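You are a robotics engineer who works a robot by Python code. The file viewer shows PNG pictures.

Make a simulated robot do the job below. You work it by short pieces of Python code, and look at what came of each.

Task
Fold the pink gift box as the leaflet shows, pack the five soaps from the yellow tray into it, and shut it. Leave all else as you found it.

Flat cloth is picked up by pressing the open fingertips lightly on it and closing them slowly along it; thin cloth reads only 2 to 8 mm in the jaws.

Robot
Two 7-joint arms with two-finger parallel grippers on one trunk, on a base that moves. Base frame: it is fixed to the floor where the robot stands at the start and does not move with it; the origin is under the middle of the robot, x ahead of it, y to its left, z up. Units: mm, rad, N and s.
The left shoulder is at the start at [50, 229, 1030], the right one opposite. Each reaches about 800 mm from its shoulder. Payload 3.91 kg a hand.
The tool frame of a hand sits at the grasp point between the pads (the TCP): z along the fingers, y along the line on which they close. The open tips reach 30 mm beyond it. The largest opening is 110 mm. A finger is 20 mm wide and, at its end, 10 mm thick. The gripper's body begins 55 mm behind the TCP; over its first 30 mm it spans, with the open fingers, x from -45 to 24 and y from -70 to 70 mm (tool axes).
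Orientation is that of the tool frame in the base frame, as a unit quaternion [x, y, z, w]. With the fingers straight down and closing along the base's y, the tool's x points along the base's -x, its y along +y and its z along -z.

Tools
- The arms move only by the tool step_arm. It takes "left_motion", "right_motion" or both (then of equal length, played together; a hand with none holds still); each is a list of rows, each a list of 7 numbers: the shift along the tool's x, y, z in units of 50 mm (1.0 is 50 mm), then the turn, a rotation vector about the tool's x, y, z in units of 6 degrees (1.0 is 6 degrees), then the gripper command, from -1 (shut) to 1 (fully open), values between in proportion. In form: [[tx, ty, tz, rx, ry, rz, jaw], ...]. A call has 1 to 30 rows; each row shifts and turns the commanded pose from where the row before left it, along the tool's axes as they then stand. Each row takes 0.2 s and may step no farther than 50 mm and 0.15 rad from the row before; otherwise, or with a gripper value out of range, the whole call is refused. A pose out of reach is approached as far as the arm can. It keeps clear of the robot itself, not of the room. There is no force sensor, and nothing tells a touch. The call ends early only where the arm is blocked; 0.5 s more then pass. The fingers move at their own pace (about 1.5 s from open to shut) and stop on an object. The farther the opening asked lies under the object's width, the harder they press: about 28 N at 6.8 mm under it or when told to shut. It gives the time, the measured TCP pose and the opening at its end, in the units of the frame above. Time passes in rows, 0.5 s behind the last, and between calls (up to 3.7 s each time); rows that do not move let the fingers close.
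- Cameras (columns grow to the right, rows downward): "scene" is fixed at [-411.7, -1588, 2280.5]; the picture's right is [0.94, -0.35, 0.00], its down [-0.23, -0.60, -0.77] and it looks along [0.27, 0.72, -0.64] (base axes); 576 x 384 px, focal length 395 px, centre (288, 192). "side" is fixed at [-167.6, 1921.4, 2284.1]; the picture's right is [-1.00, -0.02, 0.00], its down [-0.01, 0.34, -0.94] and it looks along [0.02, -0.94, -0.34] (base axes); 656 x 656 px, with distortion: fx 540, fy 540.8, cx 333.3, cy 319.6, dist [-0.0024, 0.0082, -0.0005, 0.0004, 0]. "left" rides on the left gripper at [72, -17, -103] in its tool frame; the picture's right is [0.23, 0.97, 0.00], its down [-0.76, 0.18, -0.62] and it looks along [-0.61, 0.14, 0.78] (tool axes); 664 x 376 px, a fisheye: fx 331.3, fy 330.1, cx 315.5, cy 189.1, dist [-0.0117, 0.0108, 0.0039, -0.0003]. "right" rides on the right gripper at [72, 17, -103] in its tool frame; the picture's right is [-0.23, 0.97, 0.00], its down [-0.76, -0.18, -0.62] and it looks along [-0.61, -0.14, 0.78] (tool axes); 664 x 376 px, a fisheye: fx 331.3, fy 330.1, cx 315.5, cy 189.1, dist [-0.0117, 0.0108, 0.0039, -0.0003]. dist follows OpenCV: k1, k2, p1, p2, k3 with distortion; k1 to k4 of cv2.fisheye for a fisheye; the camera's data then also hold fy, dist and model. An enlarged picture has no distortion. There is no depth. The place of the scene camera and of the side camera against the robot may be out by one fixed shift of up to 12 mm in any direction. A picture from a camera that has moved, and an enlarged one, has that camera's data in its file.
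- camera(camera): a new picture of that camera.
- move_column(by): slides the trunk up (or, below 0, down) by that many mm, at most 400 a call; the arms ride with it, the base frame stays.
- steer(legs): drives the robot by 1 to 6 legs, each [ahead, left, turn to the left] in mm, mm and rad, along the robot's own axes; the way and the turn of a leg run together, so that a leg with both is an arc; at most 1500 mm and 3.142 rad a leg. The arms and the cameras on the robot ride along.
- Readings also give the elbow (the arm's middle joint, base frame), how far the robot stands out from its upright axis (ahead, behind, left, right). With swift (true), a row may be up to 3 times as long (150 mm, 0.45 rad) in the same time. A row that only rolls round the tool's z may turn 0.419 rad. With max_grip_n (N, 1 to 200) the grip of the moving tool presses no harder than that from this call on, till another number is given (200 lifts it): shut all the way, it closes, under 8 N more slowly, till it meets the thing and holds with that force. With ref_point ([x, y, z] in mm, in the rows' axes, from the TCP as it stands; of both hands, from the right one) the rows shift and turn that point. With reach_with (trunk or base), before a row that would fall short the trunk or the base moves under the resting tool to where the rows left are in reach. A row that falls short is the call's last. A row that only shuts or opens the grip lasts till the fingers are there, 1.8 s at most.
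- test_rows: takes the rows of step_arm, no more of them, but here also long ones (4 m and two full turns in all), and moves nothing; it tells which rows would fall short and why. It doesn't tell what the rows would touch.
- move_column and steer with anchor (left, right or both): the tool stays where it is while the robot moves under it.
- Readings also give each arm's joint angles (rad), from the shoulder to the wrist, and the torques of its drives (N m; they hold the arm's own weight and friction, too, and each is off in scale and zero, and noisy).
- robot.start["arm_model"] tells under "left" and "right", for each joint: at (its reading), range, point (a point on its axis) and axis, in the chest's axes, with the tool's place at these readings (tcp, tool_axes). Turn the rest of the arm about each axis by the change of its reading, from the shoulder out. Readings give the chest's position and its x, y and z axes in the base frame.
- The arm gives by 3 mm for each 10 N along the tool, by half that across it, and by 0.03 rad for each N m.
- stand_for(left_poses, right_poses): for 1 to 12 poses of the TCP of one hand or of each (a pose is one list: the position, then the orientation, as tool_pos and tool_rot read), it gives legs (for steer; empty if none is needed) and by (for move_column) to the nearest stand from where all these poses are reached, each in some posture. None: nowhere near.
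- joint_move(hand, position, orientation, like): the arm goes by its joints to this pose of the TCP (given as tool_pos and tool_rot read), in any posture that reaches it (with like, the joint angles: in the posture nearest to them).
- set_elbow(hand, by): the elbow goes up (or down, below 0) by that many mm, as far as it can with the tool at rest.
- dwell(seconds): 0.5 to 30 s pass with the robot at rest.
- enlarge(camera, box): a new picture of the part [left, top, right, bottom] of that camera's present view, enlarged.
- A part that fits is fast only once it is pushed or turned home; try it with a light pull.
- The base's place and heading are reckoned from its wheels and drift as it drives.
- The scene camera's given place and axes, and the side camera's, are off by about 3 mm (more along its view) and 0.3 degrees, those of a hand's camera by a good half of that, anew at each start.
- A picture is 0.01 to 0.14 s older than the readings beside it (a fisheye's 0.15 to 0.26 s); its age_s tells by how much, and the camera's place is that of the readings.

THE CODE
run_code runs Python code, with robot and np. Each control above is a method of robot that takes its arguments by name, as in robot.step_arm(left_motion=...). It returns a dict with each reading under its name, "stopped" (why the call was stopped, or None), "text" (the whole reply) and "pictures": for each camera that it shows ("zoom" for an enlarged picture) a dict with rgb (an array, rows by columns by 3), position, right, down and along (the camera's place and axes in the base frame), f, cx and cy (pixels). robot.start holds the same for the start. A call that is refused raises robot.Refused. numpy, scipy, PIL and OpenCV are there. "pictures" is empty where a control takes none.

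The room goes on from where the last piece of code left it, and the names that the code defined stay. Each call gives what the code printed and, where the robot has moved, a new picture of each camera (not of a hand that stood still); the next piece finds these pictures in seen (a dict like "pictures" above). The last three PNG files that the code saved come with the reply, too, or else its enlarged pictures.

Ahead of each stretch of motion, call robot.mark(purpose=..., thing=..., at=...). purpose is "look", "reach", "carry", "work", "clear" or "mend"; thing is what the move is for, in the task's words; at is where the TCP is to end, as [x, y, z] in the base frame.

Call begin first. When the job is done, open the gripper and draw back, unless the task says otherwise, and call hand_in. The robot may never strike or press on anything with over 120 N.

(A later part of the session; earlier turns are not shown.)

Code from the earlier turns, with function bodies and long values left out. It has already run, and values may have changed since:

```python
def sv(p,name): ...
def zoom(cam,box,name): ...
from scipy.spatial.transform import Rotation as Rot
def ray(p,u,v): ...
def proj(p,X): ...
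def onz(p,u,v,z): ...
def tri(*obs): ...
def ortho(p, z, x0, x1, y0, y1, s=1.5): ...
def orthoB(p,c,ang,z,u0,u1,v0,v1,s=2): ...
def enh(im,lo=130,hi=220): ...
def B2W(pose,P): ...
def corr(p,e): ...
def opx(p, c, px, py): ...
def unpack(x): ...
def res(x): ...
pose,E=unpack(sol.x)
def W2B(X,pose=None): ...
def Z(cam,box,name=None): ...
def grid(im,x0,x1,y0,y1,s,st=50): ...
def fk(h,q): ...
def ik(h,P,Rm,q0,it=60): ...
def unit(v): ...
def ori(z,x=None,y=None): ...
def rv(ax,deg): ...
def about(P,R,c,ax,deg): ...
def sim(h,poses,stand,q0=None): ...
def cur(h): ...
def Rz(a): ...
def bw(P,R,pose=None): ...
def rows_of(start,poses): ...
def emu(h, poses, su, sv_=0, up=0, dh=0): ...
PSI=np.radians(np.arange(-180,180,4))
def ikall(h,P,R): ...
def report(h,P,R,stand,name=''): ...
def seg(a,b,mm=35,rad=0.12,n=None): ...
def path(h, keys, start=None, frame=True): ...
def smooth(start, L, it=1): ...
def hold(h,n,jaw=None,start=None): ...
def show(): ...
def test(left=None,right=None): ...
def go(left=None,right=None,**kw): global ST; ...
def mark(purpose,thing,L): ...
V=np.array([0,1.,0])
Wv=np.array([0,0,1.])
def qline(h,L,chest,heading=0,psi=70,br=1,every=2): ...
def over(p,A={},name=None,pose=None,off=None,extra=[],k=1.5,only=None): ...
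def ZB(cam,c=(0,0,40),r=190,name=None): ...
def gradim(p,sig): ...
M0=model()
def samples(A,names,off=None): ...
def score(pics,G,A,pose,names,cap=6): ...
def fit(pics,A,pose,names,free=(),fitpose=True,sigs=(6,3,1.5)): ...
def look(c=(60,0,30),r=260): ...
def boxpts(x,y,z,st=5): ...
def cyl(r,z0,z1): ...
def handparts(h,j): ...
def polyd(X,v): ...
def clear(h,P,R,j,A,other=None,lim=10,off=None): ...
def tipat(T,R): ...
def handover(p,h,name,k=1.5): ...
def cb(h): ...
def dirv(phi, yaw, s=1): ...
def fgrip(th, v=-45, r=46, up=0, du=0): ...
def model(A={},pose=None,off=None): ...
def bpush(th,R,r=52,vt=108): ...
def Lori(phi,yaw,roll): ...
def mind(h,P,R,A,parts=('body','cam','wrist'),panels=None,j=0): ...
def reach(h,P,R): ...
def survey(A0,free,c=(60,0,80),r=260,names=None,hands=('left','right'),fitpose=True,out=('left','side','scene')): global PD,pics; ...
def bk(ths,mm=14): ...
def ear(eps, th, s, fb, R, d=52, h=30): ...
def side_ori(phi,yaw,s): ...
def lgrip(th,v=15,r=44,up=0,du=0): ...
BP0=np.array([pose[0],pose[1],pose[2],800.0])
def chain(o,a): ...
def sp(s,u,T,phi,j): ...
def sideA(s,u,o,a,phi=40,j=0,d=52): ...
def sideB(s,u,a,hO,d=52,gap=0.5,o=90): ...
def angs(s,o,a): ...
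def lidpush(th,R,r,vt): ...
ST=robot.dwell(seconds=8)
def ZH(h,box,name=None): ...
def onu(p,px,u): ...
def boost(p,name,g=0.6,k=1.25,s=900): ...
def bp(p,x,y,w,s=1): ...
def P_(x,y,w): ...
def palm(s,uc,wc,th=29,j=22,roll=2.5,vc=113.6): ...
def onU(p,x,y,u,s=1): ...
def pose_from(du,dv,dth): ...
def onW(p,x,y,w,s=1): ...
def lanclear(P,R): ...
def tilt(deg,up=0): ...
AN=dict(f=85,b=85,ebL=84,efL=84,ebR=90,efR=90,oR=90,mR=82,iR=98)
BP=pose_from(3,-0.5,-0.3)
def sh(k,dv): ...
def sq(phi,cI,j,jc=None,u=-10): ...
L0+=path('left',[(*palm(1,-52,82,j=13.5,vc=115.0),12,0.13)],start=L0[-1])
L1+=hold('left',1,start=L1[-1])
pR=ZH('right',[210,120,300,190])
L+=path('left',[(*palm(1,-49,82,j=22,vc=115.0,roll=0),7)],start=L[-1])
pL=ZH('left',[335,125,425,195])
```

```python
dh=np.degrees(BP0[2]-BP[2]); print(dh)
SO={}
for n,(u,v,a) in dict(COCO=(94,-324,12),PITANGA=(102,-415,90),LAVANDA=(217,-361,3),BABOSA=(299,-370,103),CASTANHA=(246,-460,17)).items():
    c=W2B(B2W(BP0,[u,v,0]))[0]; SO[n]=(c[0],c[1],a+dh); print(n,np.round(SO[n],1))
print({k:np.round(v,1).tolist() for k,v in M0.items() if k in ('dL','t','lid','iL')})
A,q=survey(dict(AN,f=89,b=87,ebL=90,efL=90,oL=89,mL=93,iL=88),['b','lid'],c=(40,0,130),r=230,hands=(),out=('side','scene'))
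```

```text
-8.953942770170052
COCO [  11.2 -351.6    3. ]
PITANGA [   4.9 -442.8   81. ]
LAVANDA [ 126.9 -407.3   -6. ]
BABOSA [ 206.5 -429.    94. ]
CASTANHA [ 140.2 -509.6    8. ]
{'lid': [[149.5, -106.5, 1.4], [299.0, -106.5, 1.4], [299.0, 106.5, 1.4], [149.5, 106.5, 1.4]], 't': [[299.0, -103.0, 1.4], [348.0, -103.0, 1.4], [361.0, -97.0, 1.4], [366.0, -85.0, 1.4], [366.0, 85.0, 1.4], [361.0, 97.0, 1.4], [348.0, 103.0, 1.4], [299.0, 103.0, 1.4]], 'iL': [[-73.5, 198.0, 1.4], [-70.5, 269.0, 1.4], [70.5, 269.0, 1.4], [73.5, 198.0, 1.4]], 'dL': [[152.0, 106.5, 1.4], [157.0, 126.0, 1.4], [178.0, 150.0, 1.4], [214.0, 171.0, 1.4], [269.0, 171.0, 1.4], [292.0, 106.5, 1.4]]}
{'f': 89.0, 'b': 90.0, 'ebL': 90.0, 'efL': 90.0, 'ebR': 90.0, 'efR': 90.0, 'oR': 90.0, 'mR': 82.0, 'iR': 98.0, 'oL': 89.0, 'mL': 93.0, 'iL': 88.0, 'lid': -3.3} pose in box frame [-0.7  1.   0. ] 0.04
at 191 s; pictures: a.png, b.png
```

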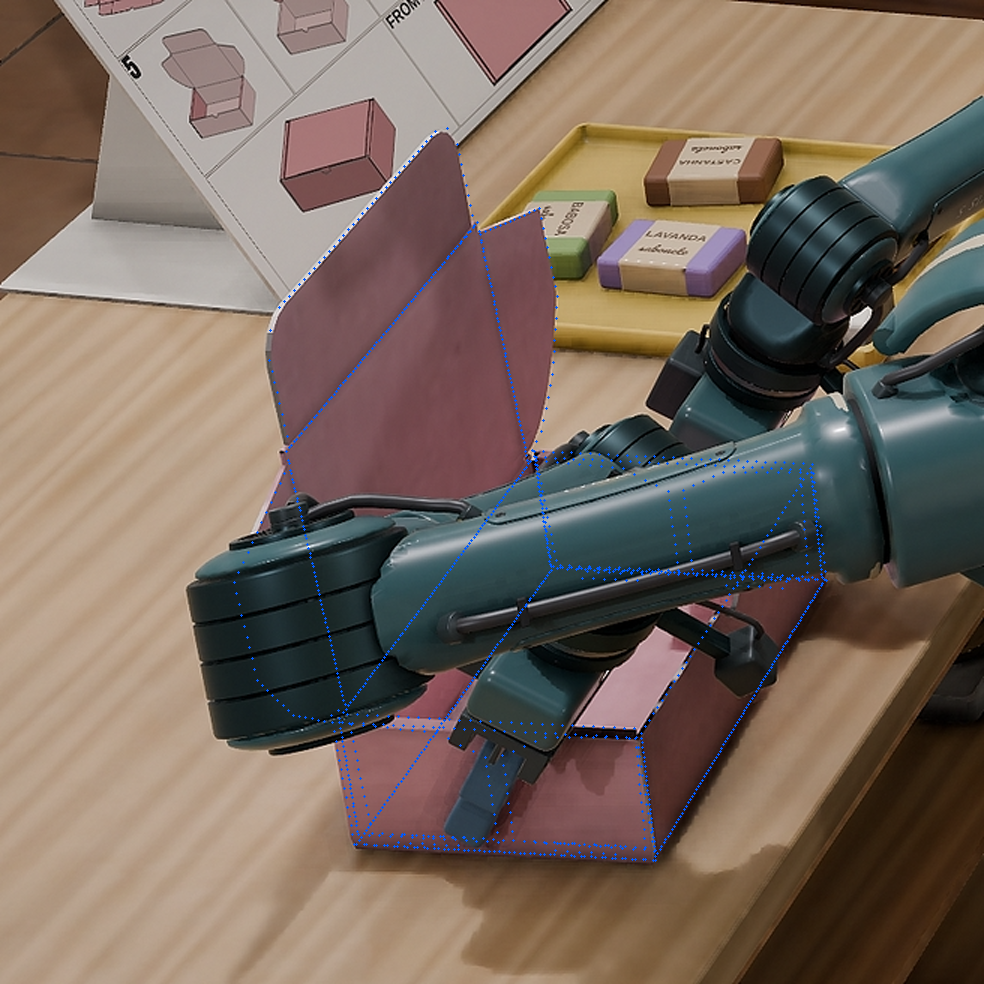

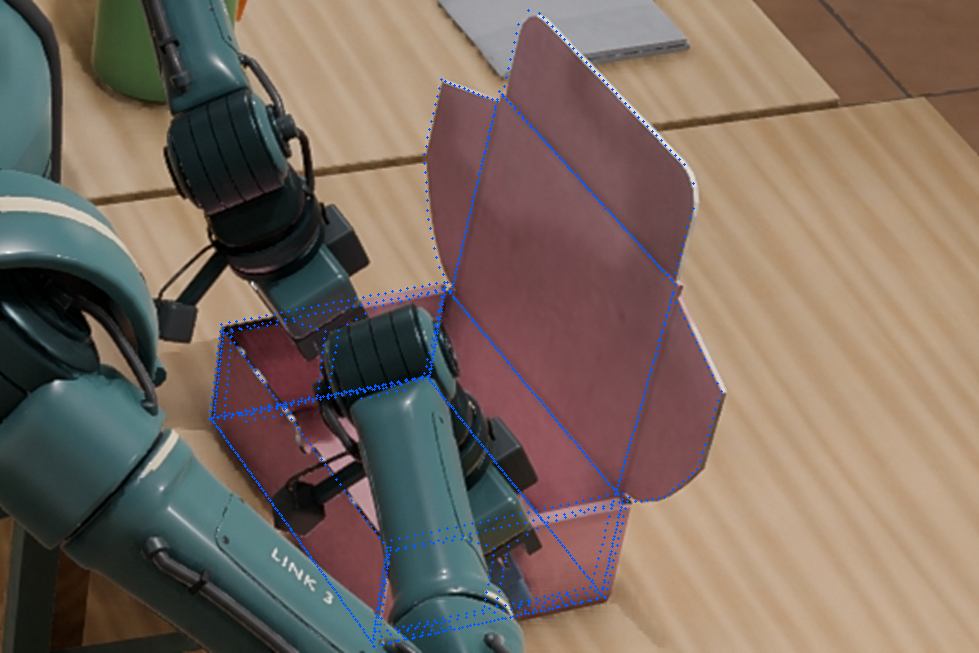

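```python
UH,WH=78.5,74.4
def lidf(L):
    t=np.radians(L); return np.array([-np.sin(t),0,np.cos(t)]),np.array([-np.cos(t),0,-np.sin(t)])
def dgrip(s,th,L=-3,back=0,r=98,d=43,beta=45):
    er,ef=lidf(L); t,b=np.radians(th),np.radians(beta); ed=s*V*np.cos(t)+ef*np.sin(t)
    R=ori(-(er*np.cos(b)+ed*np.sin(b)),x=er*np.sin(b)-ed*np.cos(b))
    return np.array([UH,s*106.5,WH])+r*er+d*ed-back*R[:,2],R
def soapR(yaw,pitch=20):
    t=np.radians(pitch); return rv(Wv,yaw)@ori([np.sin(t),0,-np.cos(t)],y=[0,1,0])
def rep(h,P,R,name,back=0,up=0):
    Pw,Rw=bw(P,R); M=Rz(-ST['robot x, y, heading'][2]); report(h,M@(Pw-np.array(ST['chest position'])),M@Rw,np.array([-back,0,up]),name)
for back,up in ((0,0),(70,0)):
    print('--- back',back,'up',up)
    for h,s in (('left',1),('right',-1)):
        for th,L in ((0,-3),(45,-3),(98,-3),(98,20),(98,40)): rep(h,*dgrip(s,th,L),'%s th%d L%d'%(h,th,L),back,up)
for up in (0,-100):
    print('--- soaps, up',up)
    for n,(u,v,a) in SO.items():
        R=soapR(a if abs(a)<45 else a-90); rep('right',tipat([u,v,12],R),R,n,0,up); rep('right',tipat([u,v,70],R),R,n+' hi',0,up)
    R=soapR(0)
    for u,v,w in ((33,62,12),(33,62,110),(33,-63,12),(-32,44,12),(-32,44,110),(-32,-44,110)): rep('right',tipat([u,v,w],R),R,'place %d %d %d'%(u,v,w),0,up)
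```

```text
6 -1.   1.1 -1. ]
left th45 L-3 | q6- psi -4..12,52..119 best 0.35 [ 1.7  1.1 -1.8  2.2  1.2 -0.7 -2.6] | q6+ psi -4..119 best 0.35 [ 0.5  0.5 -0.2  2.2 -2.3  1.6  0. ]
left th98 L-3 | q6- psi -12..4,59..148 best 0.32 [ 1.5  0.6 -1.7  2.2  0.8 -1.7 -1.4] | q6+ psi -12..4,59..148 best 0.32 [ 1.5  0.6 -1.7  2.2 -2.4  1.7  1.8]
left th98 L20 | q6- psi -24..144 best 0.16 [-0.1 -0.2 -0.5  2.4 -0.8 -1.2 -2.7] | q6+ psi -24..52,108..144 best 0.16 [-0.1 -0.2 -0.5  2.4  2.4  1.2  0.4]
left th98 L40 | q6- psi -40..72 best 0.27 [-0.4 -0.1 -0.5  2.2 -1.2 -0.6 -2.2] | q6+ psi -40..72 best 0.27 [-0.4 -0.1 -0.5  2.2  1.9  0.6  0.9]
right th0 L-3 | q6- psi 16..119 best 0.76 [ 1.3  0.7 -1.3  1.4  2.1 -1.2  2.1] | q6+ psi 16..136 best 0.87 [ 1.5  0.8 -1.6  1.4 -0.9  1.1 -1.2]
right th45 L-3 | q6- psi -8..20,68..128 best 0.28 [ 2.   0.8 -2.3  2.   1.5 -0.4 -2.7] | q6+ psi -8..128 best 0.50 [ 0.6  0.5 -0.5  2.  -2.1  1.5 -0. ]
right th98 L-3 | q6- psi -8..156 best 0.41 [ 1.5  0.5 -1.7  2.1  0.8 -1.6 -1.5] | q6+ psi -8..4,52..156 best 0.41 [ 1.5  0.5 -1.7  2.1 -2.4  1.6  1.7]
right th98 L20 | q6- psi -24..148 best 0.22 [-0.  -0.1 -0.6  2.3 -0.6 -1.3 -2.7] | q6+ psi -24..44,112..148 best 0.22 [-0.  -0.1 -0.6  2.3  2.5  1.3  0.4]
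right th98 L40 | q6- psi -36..96 best 0.31 [-0.3 -0.  -0.6  2.2 -1.  -0.6 -2.3] | q6+ psi -36..96 best 0.31 [-0.3 -0.  -0.6  2.2  2.1  0.6  0.8]
--- back 70 up 0
left th0 L-3 | q6- psi -140..-119,8..119 best 0.75 [ 1.3  0.8 -1.3  1.2  2.1 -1.3  2. ] | q6+ psi -140..-119,8..132 best 0.87 [ 1.6  0.8 -1.7  1.2 -0.8  1.1 -1.2]
left th45 L-3 | q6- psi -28..20,68..128 best 0.24 [ 2.   0.8 -2.3  1.9  1.5 -0.4 -2.8] | q6+ psi -12..128 best 0.63 [ 0.7  0.7 -0.5  1.9 -2.1  1.3  0. ]
left th98 L-3 | q6- psi -12..148 best 0.57 [ 1.7  0.6 -1.9  1.9  0.9 -1.4 -1.4] | q6+ psi -12..4,52..148 best 0.57 [ 1.7  0.6 -1.9  1.9 -2.3  1.4  1.7]
left th98 L20 | q6- psi -20..144 best 0.37 [ 0.2 -0.  -0.5  2.1 -0.6 -1.4 -2.5] | q6+ psi -20..40,108..144 best 0.33 [ 0.1 -0.1 -0.5  2.1  2.5  1.3  0.5]
left th98 L40 | q6- psi -28..132 best 0.43 [-0.1  0.  -0.6  2.1 -1.  -0.9 -2.1] | q6+ psi -28..96 best 0.43 [-0.1  0.  -0.6  2.1  2.1  0.9  1. ]
right th0 L-3 | q6- psi -140..-119,4..116 best 0.65 [ 1.4  0.5 -1.4  1.   2.2 -1.3  1.9] | q6+ psi -140..-119,4..140 best 0.76 [ 1.6  0.5 -1.8  1.  -0.7  1.2 -1.4]
right th45 L-3 | q6- psi -24..36,128..132 best 0.28 [ 0.7  0.1 -0.1  1.7  0.7 -1.7  2.7] | q6+ psi -16..132 best 0.80 [ 1.   0.7 -0.9  1.7 -1.9  1.2 -0. ]
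right th98 L-3 | q6- psi -8..148 best 0.67 [ 1.7  0.5 -1.8  1.8  0.9 -1.3 -1.6] | q6+ psi -8..0,48..148 best 0.64 [ 1.8  0.4 -1.9  1.8 -2.2  1.2  1.7]
right th98 L20 | q6- psi -16..144 best 0.43 [ 0.3  0.  -0.6  2.1 -0.4 -1.3 -2.5] | q6+ psi -16..32,116..144 best 0.23 [ 0.2 -0.2 -0.5  2.1  2.6  1.2  0.4]
right th98 L40 | q6- psi -28..132 best 0.48 [ 0.   0.1 -0.6  2.  -0.9 -0.8 -2.1] | q6+ psi -28..100 best 0.48 [ 0.   0.1 -0.6  2.   2.2  0.8  1. ]
--- soaps, up 0
COCO | q6- psi -136..-132,-36..119 best 0.57 [ 0.3  1.  -0.4  1.9  0.9 -1.4  0.4] | q6+ psi -136..-132,-36..-36,12..12,44..119 best 0.57 [ 1.4  1.2 -1.8  1.9 -2.   1.  -2.4]
COCO hi | q6- psi -140..-136,24..112 best 0.51 [ 0.5  1.1 -0.5  2.   1.  -1.5  0.5] | q6+ psi -140..-136,36..112 best 0.51 [ 1.5  1.3 -1.7  2.  -1.9  1.1 -2.5]
PITANGA | q6- psi -144..-100,-59..116 best 0.70 [ 0.2  1.1 -0.3  1.8  1.  -1.3  0.5] | q6+ psi -144..-100,-59..-32,12..12,44..116 best 0.54 [ 1.5  1.4 -1.9  1.8 -1.9  0.9 -2.5]
PITANGA hi | q6- psi -152..-108,-59..-32,16..108 best 0.64 [ 0.4  1.2 -0.4  1.9  1.1 -1.4  0.5] | q6+ psi -152..-108,-59..-32,40..108 best 0.50 [ 1.7  1.4 -2.   1.9 -1.8  1.  -2.5]
LAVANDA | q6- psi -144..-96,-72..132 best 0.97 [ 1.2  1.  -1.5  1.4  1.3 -1.   0.5] | q6+ psi -144..-96,-72..-32,44..132 best 0.42 [ 1.6  0.9 -2.1  1.4 -1.7  0.8 -2.6]
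LAVANDA hi | q6- psi -144..-108,-68..128 best 0.89 [ 1.5  1.  -1.7  1.4  1.4 -1.1  0.5] | q6+ psi -144..-108,-68..-28,40..128 best 0.40 [ 1.8  0.9 -2.1  1.4 -1.6  0.9 -2.6]
BABOSA | q6- psi -144..140 best 0.73 [ 1.   0.5 -0.6  0.8  0.9 -1.3 -0.2] | q6+ psi -144..-32,12..48,132..140 best 0.39 [ 1.5 -0.   2.1  0.8  1.5  1.   2.2]
BABOSA hi | q6- psi -144..136 best 0.83 [ 1.4  0.7 -1.4  0.9  1.4 -1.2 -0. ] | q6+ psi -144..-32,12..40 best 0.36 [ 1.7 -0.   2.2  0.9  1.4  1.   2.2]
CASTANHA | q6- psi -144..136 best 0.90 [ 1.1  0.9 -1.1  0.9  1.4 -1.1 -0.3] | q6+ psi -144..-36,8..136 best 0.49 [1.6 0.1 2.1 0.9 1.6 1.1 1.8]
CASTANHA hi | q6- psi -148..132 best 0.94 [ 1.5  1.  -1.6  1.   1.7 -1.1 -0.2] | q6+ psi -148..-36,8..132 best 0.47 [1.7 0.1 2.1 1.  1.5 1.1 1.8]
place 33 62 12 | q6- psi 0..152 best 0.43 [ 1.2  0.  -1.6  1.5  0.9 -1.5  1.4] | q6+ psi 36..152 best 0.43 [ 1.2  0.  -1.6  1.5 -2.3  1.5 -1.7]
place 33 62 110 | q6- psi 44..160 best 0.44 [ 1.5  0.  -1.6  1.6  1.1 -1.5  1.5] | q6+ psi 44..160 best 0.44 [ 1.5  0.  -1.6  1.6 -2.   1.5 -1.6]
place 33 -63 12 | q6- psi -16..144 best 0.68 [ 1.4  0.4 -1.8  1.8  1.  -1.3  1.5] | q6+ psi -12..-12,32..144 best 0.68 [ 1.4  0.4 -1.8  1.8 -2.2  1.3 -1.7]
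place -32 44 12 | q6- psi -8..152 best 0.50 [ 1.3  0.1 -1.7  1.8  0.9 -1.5  1.7] | q6+ psi -8..-8,36..152 best 0.50 [ 1.3  0.1 -1.7  1.8 -2.2  1.5 -1.4]
place -32 44 110 | q6- psi 59..164 best 0.50 [ 1.6  0.1 -1.7  1.9  1.2 -1.5  1.8] | q6+ psi 59..164 best 0.50 [ 1.6  0.1 -1.7  1.9 -1.9  1.5 -1.4]
place -32 -44 110 | q6- psi 59..168 best 0.40 [ 1.5  0.4 -1.6  2.1  1.1 -1.6  1.6] | q6+ psi 59..168 best 0.40 [ 1.5  0.4 -1.6  2.1 -2.   1.6 -1.5]
--- soaps, up -100
COCO | q6- psi -144..-140,36..108 best 0.49 [ 0.7  1.2 -0.6  2.   1.2 -1.5  0.5] | q6+ psi -144..-140,36..108 best 0.49 [ 1.5  1.3 -1.6  2.  -1.8  1.2 -2.5]
COCO hi | q6- psi -144..-140,44..108 best 0.49 [ 1.2  1.3 -1.1  2.   1.4 -1.5  0.6] | q6+ psi -144..-140,44..108 best 0.48 [ 2.1  1.3 -2.   2.  -1.6  1.2 -2.5]
PITANGA | q6- psi -156..-112,-64..-48,32..104 best 0.61 [ 0.6  1.3 -0.6  1.9  1.2 -1.4  0.5] | q6+ psi -156..-112,-64..-48,36..104 best 0.46 [ 1.8  1.4 -2.   1.9 -1.8  1.1 -2.5]
PITANGA hi | q6- psi -160..-116,-68..-59,44..96 best 0.61 [ 1.7  1.4 -1.6  1.9  1.4 -1.3  0.6] | q6+ psi -160..-116,-68..-59,44..96 best 0.43 [ 2.1  1.4 -2.   1.9 -1.7  1.3 -2.6]
LAVANDA | q6- psi -148..-112,-68..124 best 0.84 [ 1.6  1.  -1.7  1.5  1.4 -1.1  0.5] | q6+ psi -148..-112,-68..-28,36..124 best 0.38 [ 1.9  1.  -2.1  1.5 -1.6  1.  -2.6]
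LAVANDA hi | q6- psi -148..-112,-68..-32,20..124 best 0.77 [ 1.8  1.  -1.8  1.5  1.5 -1.2  0.5] | q6+ psi -148..-112,-68..-32,36..124 best 0.35 [ 1.9  1.  -1.9  1.5 -1.6  1.2 -2.7]
BABOSA | q6- psi -148..136 best 0.86 [ 1.6  0.7 -1.7  0.9  1.6 -1.1 -0. ] | q6+ psi -148..-32,12..36 best 0.35 [ 1.8 -0.   2.2  0.9  1.3  1.   2.2]
BABOSA hi | q6- psi -148..132 best 0.78 [ 1.7  0.7 -1.7  0.9  1.7 -1.2 -0. ] | q6+ psi -148..-28,12..32 best 0.35 [ 1.4 -0.   0.9  0.9  2.4  1.7  2.4]
CASTANHA | q6- psi -152..128 best 0.87 [ 1.6  1.  -1.7  1.   1.7 -1.1 -0.2] | q6+ psi -152..-32,8..128 best 0.46 [1.8 0.1 2.1 1.  1.4 1.1 1.8]
CASTANHA hi | q6- psi -156..124 best 0.77 [ 1.8  1.  -1.8  1.   1.8 -1.2 -0.2] | q6+ psi -156..-32,4..124 best 0.46 [1.9 0.1 2.1 1.  1.4 1.2 1.9]
place 33 62 12 | q6- psi 44..160 best 0.44 [ 1.5  0.  -1.6  1.6  1.2 -1.5  1.5] | q6+ psi 44..160 best 0.44 [ 1.5  0.  -1.6  1.6 -2.   1.5 -1.6]
place 33 62 110 | q6- psi 64..172 best 0.44 [ 1.8  0.  -1.6  1.6  1.5 -1.5  1.5] | q6+ psi 64..172 best 0.44 [ 1.8  0.  -1.6  1.6 -1.7  1.5 -1.7]
place 33 -63 12 | q6- psi 48..156 best 0.60 [ 1.6  0.4 -1.7  1.9  1.2 -1.4  1.5] | q6+ psi 48..156 best 0.60 [ 1.6  0.4 -1.7  1.9 -1.9  1.4 -1.7]
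place -32 44 12 | q6- psi 59..164 best 0.50 [ 1.6  0.1 -1.7  1.9  1.2 -1.5  1.8] | q6+ psi 59..164 best 0.50 [ 1.6  0.1 -1.7  1.9 -1.9  1.5 -1.4]
place -32 44 110 | q6- psi -180..-180,72..176 best 0.51 [ 1.9  0.1 -1.7  1.9  1.6 -1.5  1.7] | q6+ psi -180..-180,72..176 best 0.51 [ 1.9  0.1 -1.7  1.9 -1.6  1.5 -1.4]
place -32 -44 110 | q6- psi 72..176 best 0.43 [ 1.8  0.4 -1.6  2.1  1.5 -1.5  1.6] | q6+ psi 72..176 best 0.43 [ 1.8  0.4 -1.6  2.1 -1.7  1.5 -1.5]
at 191 s; pictures: none, as the robot has not moved
```

```python
ch=np.array(ST['chest position']); hd=ST['robot x, y, heading'][2]
for n in ('LAVANDA','BABOSA','CASTANHA'):
    u,v,a=SO[n]; R=soapR(a if abs(a)<45 else a-90); print(n)
    for psi in (30,45,60,80,100,120): qline('right',[(*bw(tipat([u,v,12],R),R),0)],ch,hd,psi=psi,br=1)
R=soapR(0)
base=path('right',[([-20,-114,125],cb('right')[1],60,50),(tipat([0,-250,100],R),R,70,50)])
for n in ('COCO','PITANGA','LAVANDA','BABOSA','CASTANHA'):
    u,v,a=SO[n]; R=soapR(a if abs(a)<45 else a-90)
    L=base+path('right',[(tipat([u-20,v,70],R),R,70,40),(tipat([u,v,12],R),R,70,30)],start=base[-1]); print(n,end=' '); test(right=L)
```

```text
LAVANDA
[ 117. -406.   40.] [ 0.59  0.48 -0.13  1.38 -2.65  1.58 -3.1 ] [ 220. -371. -218.] -0.1
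[ 117. -406.   40.] [ 0.64  0.65 -0.37  1.38 -2.44  1.48 -2.95] [ 215. -411. -190.] 0.05
[ 117. -406.   40.] [ 0.76  0.8  -0.67  1.38 -2.25  1.35 -2.82] [ 216. -443. -152.] 0.18
[ 117. -406.   40.] [ 1.03  0.94 -1.15  1.38 -2.02  1.16 -2.7 ] [ 224. -468.  -96.] 0.31
[ 117. -406.   40.] [ 1.4   0.97 -1.73  1.38 -1.79  0.95 -2.61] [ 239. -473.  -36.] 0.39
[ 117. -406.   40.] [ 1.73  0.88 -2.26  1.38 -1.55  0.73 -2.58] [ 260. -457.   21.] 0.3
BABOSA
[ 196. -430.   40.] [ 0.96  0.43 -0.28  0.77 -2.57  1.36  2.86] [ 293. -354. -148.] 0.14
[ 196. -430.   40.] [ 1.    0.53 -0.56  0.77 -2.33  1.29  2.94] [ 290. -376. -132.] 0.06
[ 196. -430.   40.] [ 1.08  0.61 -0.86  0.77 -2.09  1.21  3.01] [ 289. -393. -112.] -0.01
[ 196. -430.   40.] [ 1.22  0.67 -1.27  0.77 -1.79  1.08  3.06] [ 292. -406.  -81.] -0.06
[ 196. -430.   40.] [ 1.39  0.68 -1.7   0.77 -1.47  0.95  3.07] [ 299. -408.  -49.] -0.07
[ 196. -430.   40.] [ 1.54  0.64 -2.12  0.77 -1.12  0.82  3.02] [ 309. -399.  -18.] -0.02
CASTANHA
[ 130. -511.   40.] [ 0.79  0.59 -0.09  0.93 -2.49  1.46  2.65] [ 247. -401. -168.] 0.36
[ 130. -511.   40.] [ 0.82  0.71 -0.36  0.93 -2.26  1.37  2.74] [ 238. -427. -149.] 0.26
[ 130. -511.   40.] [ 0.91  0.82 -0.67  0.93 -2.03  1.26  2.81] [ 233. -447. -123.] 0.19
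[ 130. -511.   40.] [ 1.09  0.92 -1.13  0.93 -1.73  1.11  2.86] [ 234. -464.  -85.] 0.14
[ 130. -511.   40.] [ 1.35  0.95 -1.65  0.93 -1.42  0.95  2.86] [ 242. -469.  -45.] 0.14
[ 130. -511.   40.] [ 1.59  0.9  -2.15  0.93 -1.07  0.8   2.8 ] [ 257. -461.   -7.] 0.21
COCO test right 11 / 1 every row is in reach
PITANGA test right 13 / 1 every row is in reach
LAVANDA test right 13 / 1 every row is in reach
BABOSA test right 15 / 1 right hand would fall short: row 12, 14, 15 (row 12: joint 7 at its end (1 is at the shoulder); short by 18.0 mm and 0.0 rad; another posture of the arm reaches the last pose; with reach_with the robot looks for a place from which the rows are in reach)
CASTANHA test right 16 / 1 right hand would fall short: row 12, 13, 15 (row 12: joint 7 at its end (1 is at the shoulder); short by 31.0 mm and 0.017 rad; another posture of the arm reaches the last pose; with reach_with the robot looks for a place from which the rows are in reach)
at 191 s; pictures: scene, side
```

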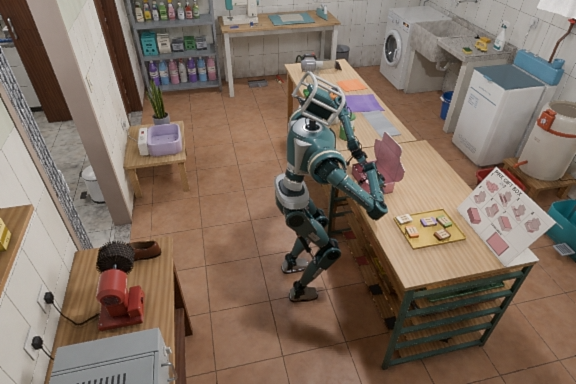

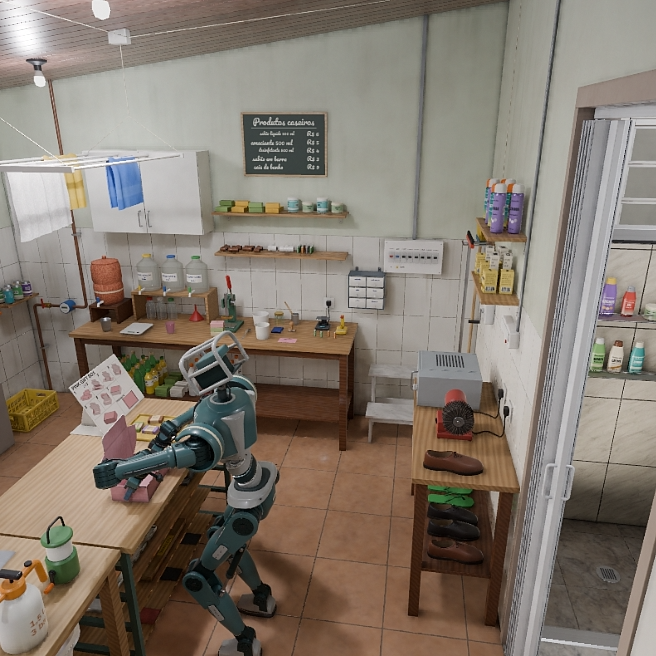

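```python
def dgrip(s,th,L=-3,back=0,r=92,d=44,beta=55):
    er,ef=lidf(L); t,b=np.radians(th),np.radians(beta); ed=s*V*np.cos(t)+ef*np.sin(t)
    R=ori(-(er*np.cos(b)+ed*np.sin(b)),x=-(er*np.sin(b)-ed*np.cos(b)))
    return np.array([UH,s*106.5,WH])+r*er+d*ed-back*R[:,2],R
def FK(h,qq):
    m=robot.start['arm_model'][h]; T=np.eye(4); pts=[]
    for a,p,q0,qi in zip(m['axis'],m['point'],m['at'],qq):
        pts.append((T@np.r_[p,1])[:3]); Rr=Rot.from_rotvec(unit(a)*(qi-q0)).as_matrix(); X=np.eye(4); X[:3,:3]=Rr; X[:3,3]=np.array(p)-Rr@p; T=T@X
    Cx=np.array(ST['chest axes']).T; c=np.array(ST['chest position'])
    P=c+Cx@(T@np.r_[m['tcp'],1])[:3]; R=Cx@T[:3,:3]@np.array(m['tool_axes']).T
    return W2B(P)[0],Rz(-BP[2])@R,W2B(c+np.array(pts)@Cx.T)
print(FK('right',ST['right_joint angles'])[0].round(1))
def qat(h,P,R,psi,br):
    Pw,Rw=bw(P,R); M=Rz(-ST['robot x, y, heading'][2]); Q,EL,mg=ikall(h,M@(Pw-np.array(ST['chest position'])),M@Rw); i=br*len(PSI)+np.argmin(np.abs(np.degrees(PSI)-psi)); return Q[i]
S1=(np.array([70,-400,170.]),soapR(-3,45)); u,v,a=SO['CASTANHA']; R2=soapR(a,30); S2=(tipat([u-15,v+5,115],R2),R2)
qa=qat('right',*S1,85,1); qb=qat('right',*S2,80,0); print(qa.round(2),qb.round(2))
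for t in np.linspace(0,1,9):
    P,R,pts=FK('right',qa+(qb-qa)*t); print(round(t,2),P.round(),R[:,2].round(2),R[:,0].round(2),'elbow',pts[3].round())
for back,up in ((0,0),):
    for h,s in (('left',1),('right',-1)):
        for th,L in ((0,-3),(45,-3),(98,-3),(98,20),(98,38)): rep(h,*dgrip(s,th,L),'%s th%d L%d'%(h,th,L),back,up)
ps=corr(robot.start['pictures']['side'],E['side']); pc=corr(robot.start['pictures']['scene'],E['scene'])
print('leaflet foot',[W2B(onz(pc,x,y,803))[0].round() for x,y in ((457,212),(507,263),(536,259))])
```

```text
[  -5.2 -112.5   45.8]
[ 0.91  1.32 -0.96  1.96 -2.2   0.95 -2.43] [ 1.13  1.16 -1.08  1.3   1.45 -1.09 -0.14]
0.0 [  70. -400.  170.] [ 0.71 -0.04 -0.71] [-0.71  0.04 -0.71] elbow [-336. -521.  299.]
0.12 [  86. -346.  187.] [ 0.72  0.33 -0.62] [-0.66  0.61 -0.44] elbow [-330. -519.  298.]
0.25 [ 112. -327.  237.] [ 0.78  0.51 -0.35] [-0.48  0.86  0.17] elbow [-323. -517.  297.]
0.38 [ 144. -355.  289.] [ 0.89  0.45 -0.08] [-0.22  0.58  0.78] elbow [-317. -516.  296.]
0.5 [ 171. -421.  314.] [0.98 0.19 0.05] [-0.04 -0.09  1.  ] elbow [-310. -514.  295.]
0.62 [ 183. -495.  296.] [ 0.99 -0.12 -0.04] [-0.06 -0.73  0.68] elbow [-304. -512.  295.]
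0.75 [ 174. -544.  243.] [ 0.9  -0.29 -0.33] [-0.29 -0.95  0.06] elbow [-297. -510.  295.]
0.88 [ 147. -548.  180.] [ 0.72 -0.23 -0.66] [-0.61 -0.66 -0.43] elbow [-290. -508.  296.]
1.0 [ 111. -506.  141.] [ 0.5   0.07 -0.87] [-0.86 -0.12 -0.5 ] elbow [-283. -505.  296.]
left th0 L-3 | q6- psi -140..-128,8..112 best 0.79 [ 1.   0.9 -1.   1.6  2.1 -1.2 -1.1] | q6+ psi -140..-128,8..128 best 0.92 [ 1.2  1.  -1.3  1.6 -0.9  1.1  2. ]
left th45 L-3 | q6- psi -24..116 best 0.31 [ 0.3  0.1  0.1  2.2  0.7 -1.7 -0.4] | q6+ psi -24..20,56..116 best 0.31 [ 1.1  1.2 -1.2  2.2 -2.1  0.7 -2.7]
left th98 L-3 | q6- psi -16..148 best 0.27 [ 0.2 -0.1 -0.5  2.2 -0.6 -1.7  0.4] | q6+ psi -16..20,72..148 best 0.27 [ 1.6  0.6 -1.8  2.2 -2.6  1.7 -1.2]
left th98 L20 | q6- psi -32..80,116..140 best 0.20 [-0.2 -0.1 -0.5  2.3 -0.9 -1.   0.6] | q6+ psi -32..76,124..140 best 0.20 [-0.2 -0.1 -0.5  2.3  2.2  1.  -2.6]
left th98 L38 | q6- psi -40..72 best 0.36 [-0.4 -0.  -0.5  2.2 -1.5 -0.7  1.3] | q6+ psi -40..72 best 0.36 [-0.4 -0.  -0.5  2.2  1.6  0.7 -1.9]
right th0 L-3 | q6- psi -140..-136,8..108 best 0.74 [ 1.1  0.7 -1.1  1.4  2.1 -1.3 -1.2] | q6+ psi -140..-136,8..132 best 0.92 [ 1.4  0.8 -1.6  1.4 -0.7  1.1  1.8]
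right th45 L-3 | q6- psi -24..124 best 0.45 [ 0.4  0.2 -0.1  2.1  0.8 -1.5 -0.3] | q6+ psi -24..28,72..124 best 0.45 [ 1.8  0.9 -2.1  2.1 -2.1  0.3 -2.5]
right th98 L-3 | q6- psi -12..152 best 0.35 [ 1.4  0.5 -1.6  2.2  0.5 -1.6  1.7] | q6+ psi -12..12,72..152 best 0.35 [ 1.8  0.4 -2.   2.2 -2.5  1.5 -1.2]
right th98 L20 | q6- psi -28..140 best 0.26 [-0.2 -0.1 -0.6  2.3 -0.8 -1.   0.5] | q6+ psi -28..72,132..140 best 0.26 [-0.2 -0.1 -0.6  2.3  2.4  1.  -2.6]
right th98 L38 | q6- psi -40..92 best 0.40 [-0.3  0.  -0.6  2.1 -1.4 -0.6  1.2] | q6+ psi -40..92 best 0.40 [-0.3  0.  -0.6  2.1  1.8  0.6 -1.9]
leaflet foot [array([ 331., -373.,    2.]), array([ 340., -751.,    2.]), array([ 492., -772.,    2.])]
at 191 s; pictures: none, as the robot has not moved
```

```python
AN=dict(f=89,b=88.5,lid=-2,ebL=90,efL=90,ebR=90,efR=90,oR=89,mR=84,iR=97,oL=89,mL=93,iL=88)
Pl,Rl,_=cb('left'); Pg,Rg=dgrip(1,0,-3,75)
def slerp(Ra,Rb,t): return (Rot.from_rotvec(t*Rot.from_matrix(Rb@Ra.T).as_rotvec())).as_matrix()@Ra
l0=path('left',[([-12,115.5,85],Rl,24,25),([-18,118,128],Rl,28,25)])
l1=path('left',[([0,175,190],slerp(Rl,Rg,0.45),36,30,0.14),([50,222,218],slerp(Rl,Rg,0.85),42,30,0.14),(Pg,Rg,44,16,0.12)],start=l0[-1]); l1=smooth(l0[-1],l1,1); LL=l0+l1
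Pr,Rr,_=cb('right')
RL=hold('right',2,26)
RL+=path('right',[([-6,-114,80],Rr,30,25),([-6,-122,116],Rr,44,20),([-5,-142.5,115],Rr,60,11)],start=RL[-1]); RL+=hold('right',1,start=RL[-1])
RL+=path('right',[([-5,-142.5,109],Rr,60,6),([-5,-142.5,100],Rr,60,3)],start=RL[-1])
for h,L in (('left',LL),('right',RL)):
    for i,(P,R,j) in enumerate(L):
        Pb,Rb=W2B(P)[0],Rz(-BP[2])@R; print(h[0],i,Pb.round(),round(j),round(lanclear(Pb,Rb)),clear(h,Pb,Rb,j,AN,lim=6))
test(left=LL,right=RL)
```

```text
l 0 [ -7. 115.  65.] 23 304 
l 1 [-12. 116.  85.] 24 305 
l 2 [-15. 117. 106.] 26 305 
l 3 [-18. 118. 128.] 28 305 
l 4 [-15. 127. 138.] 29 288 
l 5 [-12. 137. 149.] 31 272 
l 6 [ -9. 146. 159.] 32 255 
l 7 [ -6. 156. 169.] 33 233 
l 8 [ -3. 165. 180.] 35 205 
l 9 [  2. 175. 189.] 36 177 
l 10 [ 10. 184. 196.] 37 145 
l 11 [ 20. 194. 201.] 38 112 
l 12 [ 30. 203. 207.] 40 80 
l 13 [ 40. 213. 212.] 41 50 
l 14 [ 50. 219. 216.] 42 25 
l 15 [ 62. 219. 215.] 43 16 
l 16 [ 74. 215. 212.] 43 14 
l 17 [ 86. 212. 209.] 44 18 
r 0 [  -5. -114.   45.] 26 527 body/oR 5, body/iR 5
r 1 [  -5. -114.   45.] 26 527 body/oR 5, body/iR 5
r 2 [  -5. -114.   62.] 28 528 
r 3 [  -6. -114.   80.] 30 528 
r 4 [  -6. -118.   98.] 37 532 
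r 5 [  -6. -122.  116.] 44 536 
r 6 [  -5. -132.  116.] 52 546 
r 7 [  -5. -142.  115.] 60 556 
r 8 [  -5. -142.  115.] 60 556 
r 9 [  -5. -142.  109.] 60 556 f+/oR 5, f+/iR 1
r 10 [  -5. -142.  106.] 60 556 f+/oR 4, f+/iR -0
r 11 [  -5. -142.  103.] 60 556 f+/oR 4, f+/iR -0
r 12 [  -5. -142.  100.] 60 556 f+/oR 4, f+/iR -0
test left 18 / 1 every row is in reach
test right 13 / 1 every row is in reach
at 191 s; pictures: scene, side
```

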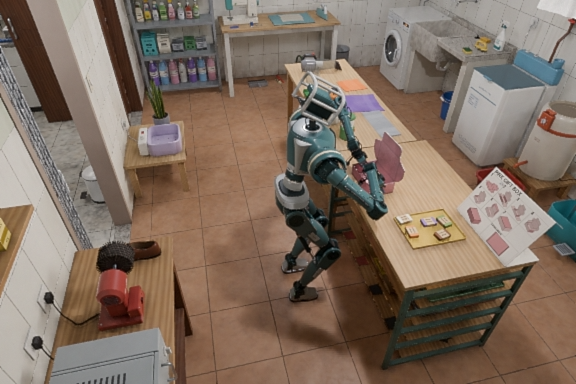

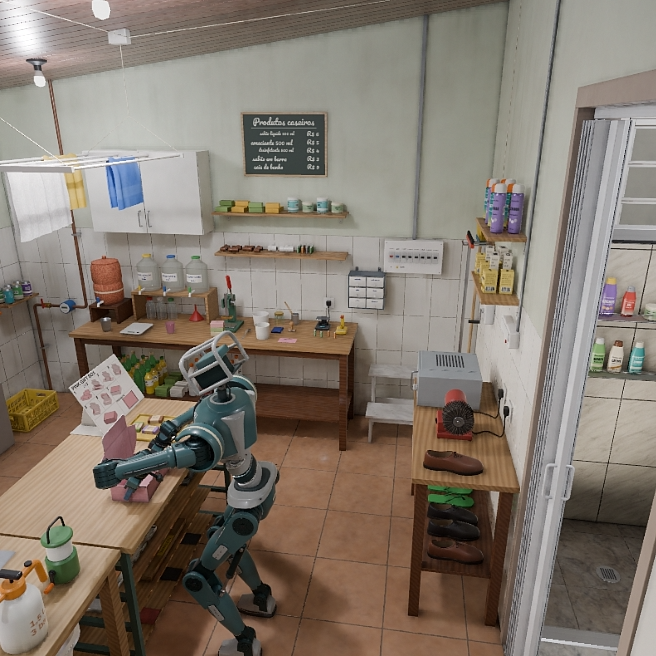

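```python
mark('work','pink gift box, right inner wall: top pressed home (left hand goes to the lid flap)',RL)
go(left=LL,right=RL)
pr=robot.camera(camera='right')['pictures']['right']
print(proj(pr,B2W(BP,[[-75,-114,75],[0,-110,77],[-40,-109,3]])).round())
x,y=proj(pr,B2W(BP,[[-75,-113,75]]))[0]
boost(ZH('right',[x-35,max(0,y-30),x+35,y+35]),'a.png',0.7,1.1,900)
boost(ZH('right',[x-70,max(0,y-50),x+130,y+130]),'b.png',0.7,1.1,900)
```

```text
left B [ 84.8 211.3 206.9] err [-0.8 -0.6 -2.3] [ 0.  -0.  -0.2] jaw 44.3 q [ 1.65  1.1  -1.78  1.53  2.57 -1.11 -1.35] elb [-179.  495.  358.]
right B [  -4.6 -140.6  105.2] err [0.4 1.9 5.2] [ 0.6 -0.7  0.3] jaw 60.0 q [ 0.98  0.71 -1.22  2.2  -2.46  1.6  -1.92] elb [-198. -423.  217.]
t 195.9 base [294.1, 7.5, -0.138] chest [294.4, 8.7, 1150.3]
[[351. -54.]
 [379. 104.]
 [340. -55.]]
Traceback (most recent call last):
  File "code110", line 6, in <module>
    boost(ZH('right',[x-35,max(0,y-30),x+35,y+35]),'a.png',0.7,1.1,900)
          ~~^^^^^^^^^^^^^^^^^^^^^^^^^^^^^^^^^^^^^^
  File "code66", line 3, in ZH
    p=robot.enlarge(camera=h,box=[int(b) for b in box])['pictures']['zoom']
      ~~~~~~~~~~~~~^^^^^^^^^^^^^^^^^^^^^^^^^^^^^^^^^^^^
Refused: -19 is not a number from 0 to 376
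at 196 s; pictures: scene, right, left, side
```

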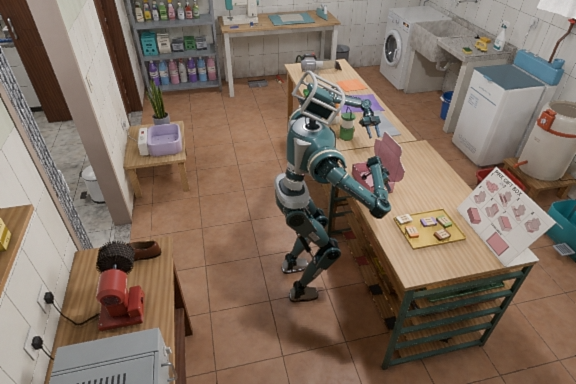

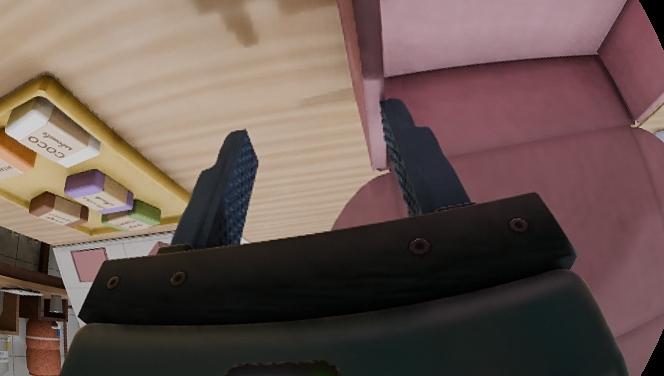

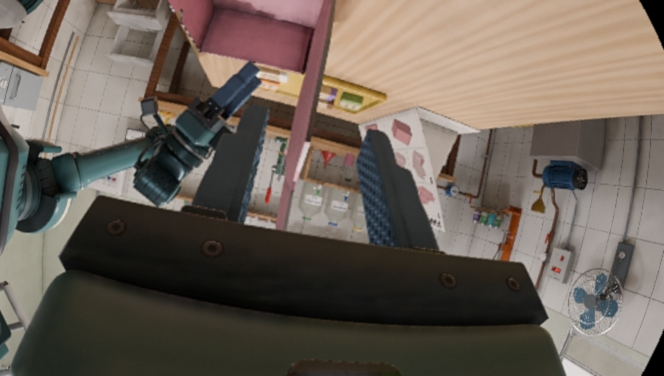

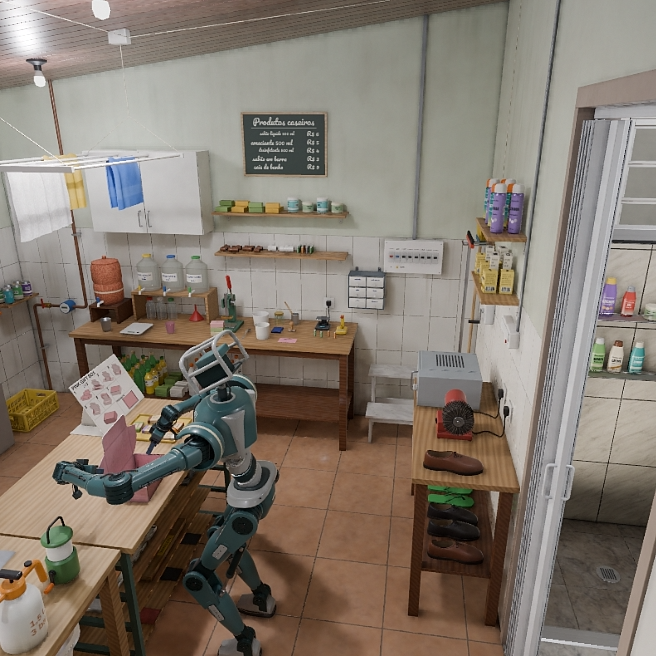

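```python
pz=ZH('right',[335,60,435,185]); boost(pz,'a.png',0.75,1.1,1000)
boost(ZH('right',[355,145,405,190]),'b.png',0.75,1.1,800)
boost(ZH('left',[170,0,370,150]),'c.png',0.75,1.1,900)
```

```text
at 196 s; pictures: a.png, b.png, c.png
```

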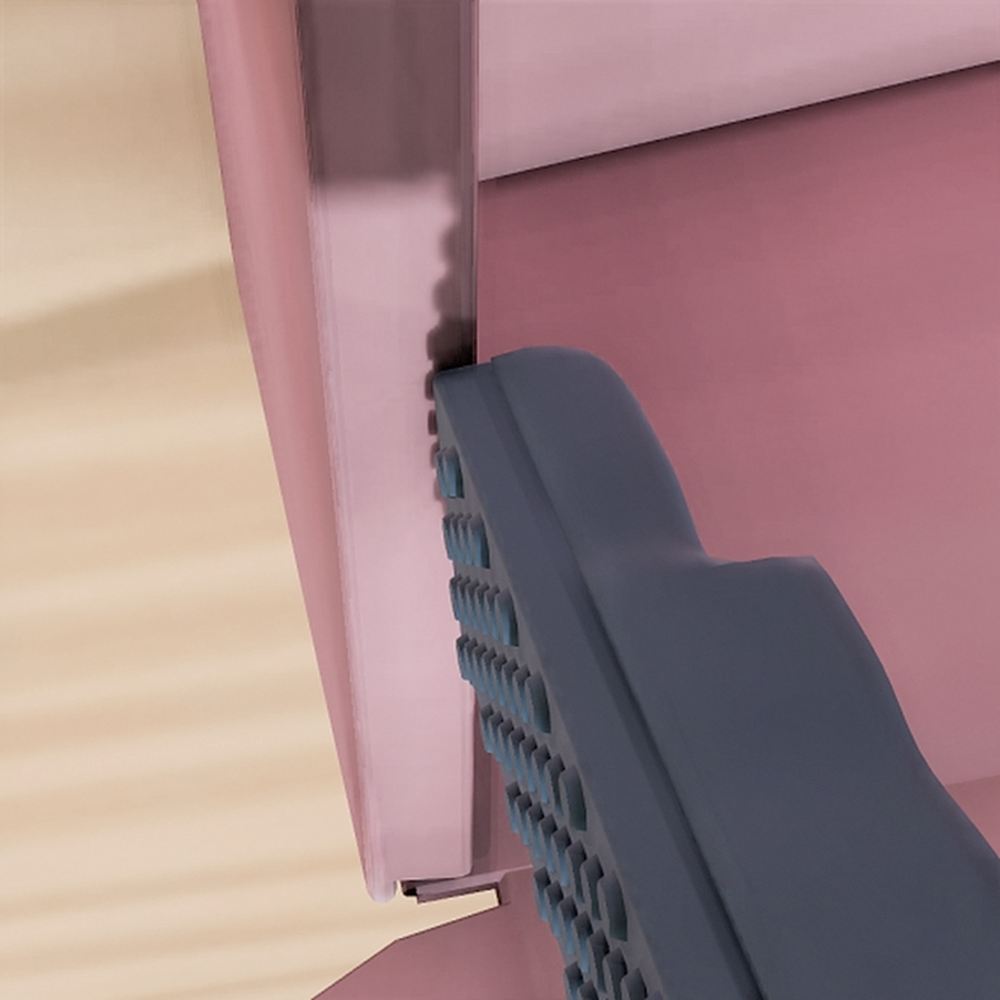

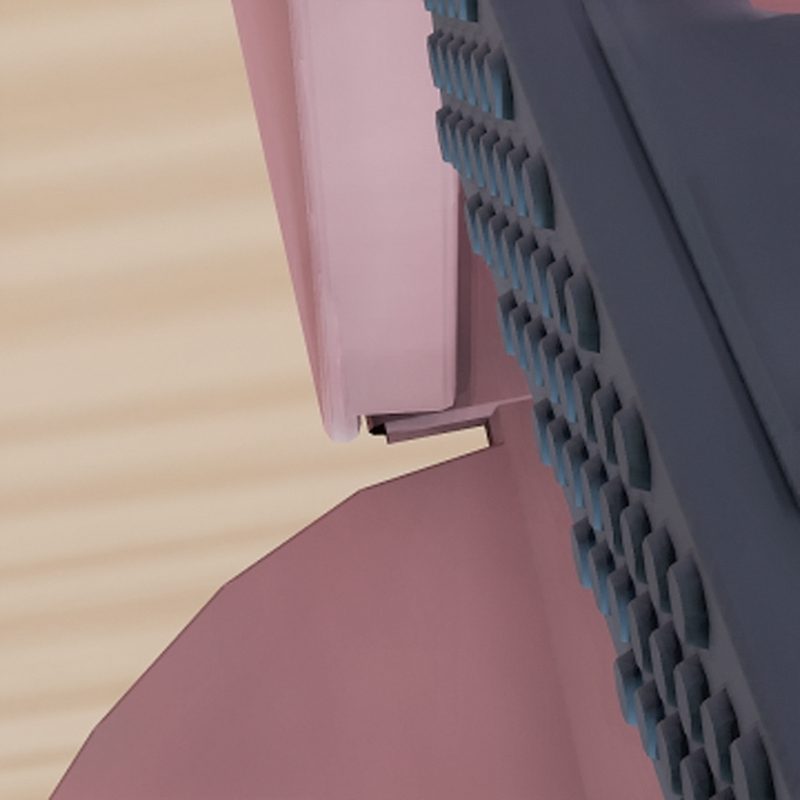

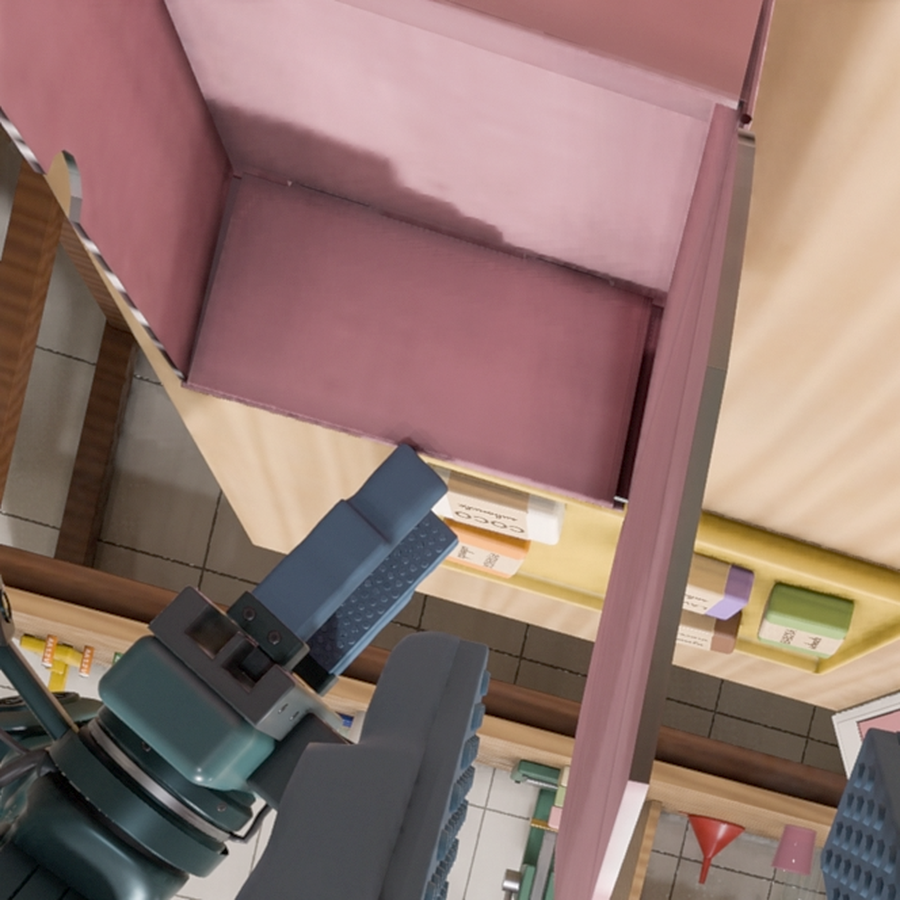

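```python
pl=robot.camera(camera='left')['pictures']['left']
pts=proj(pl,B2W(BP,[[-40,-108.6,3],[40,-108.6,3]])); print(pts.round())
for (x,y),n in zip(pts,'ab'):
    boost(ZH('left',[x-25,max(0,y-20),x+25,y+20]),n+'.png',0.7,1.2,1000)
```

```text
[[237.  11.]
 [291.  22.]]
at 196 s; pictures: a.png, b.png
```

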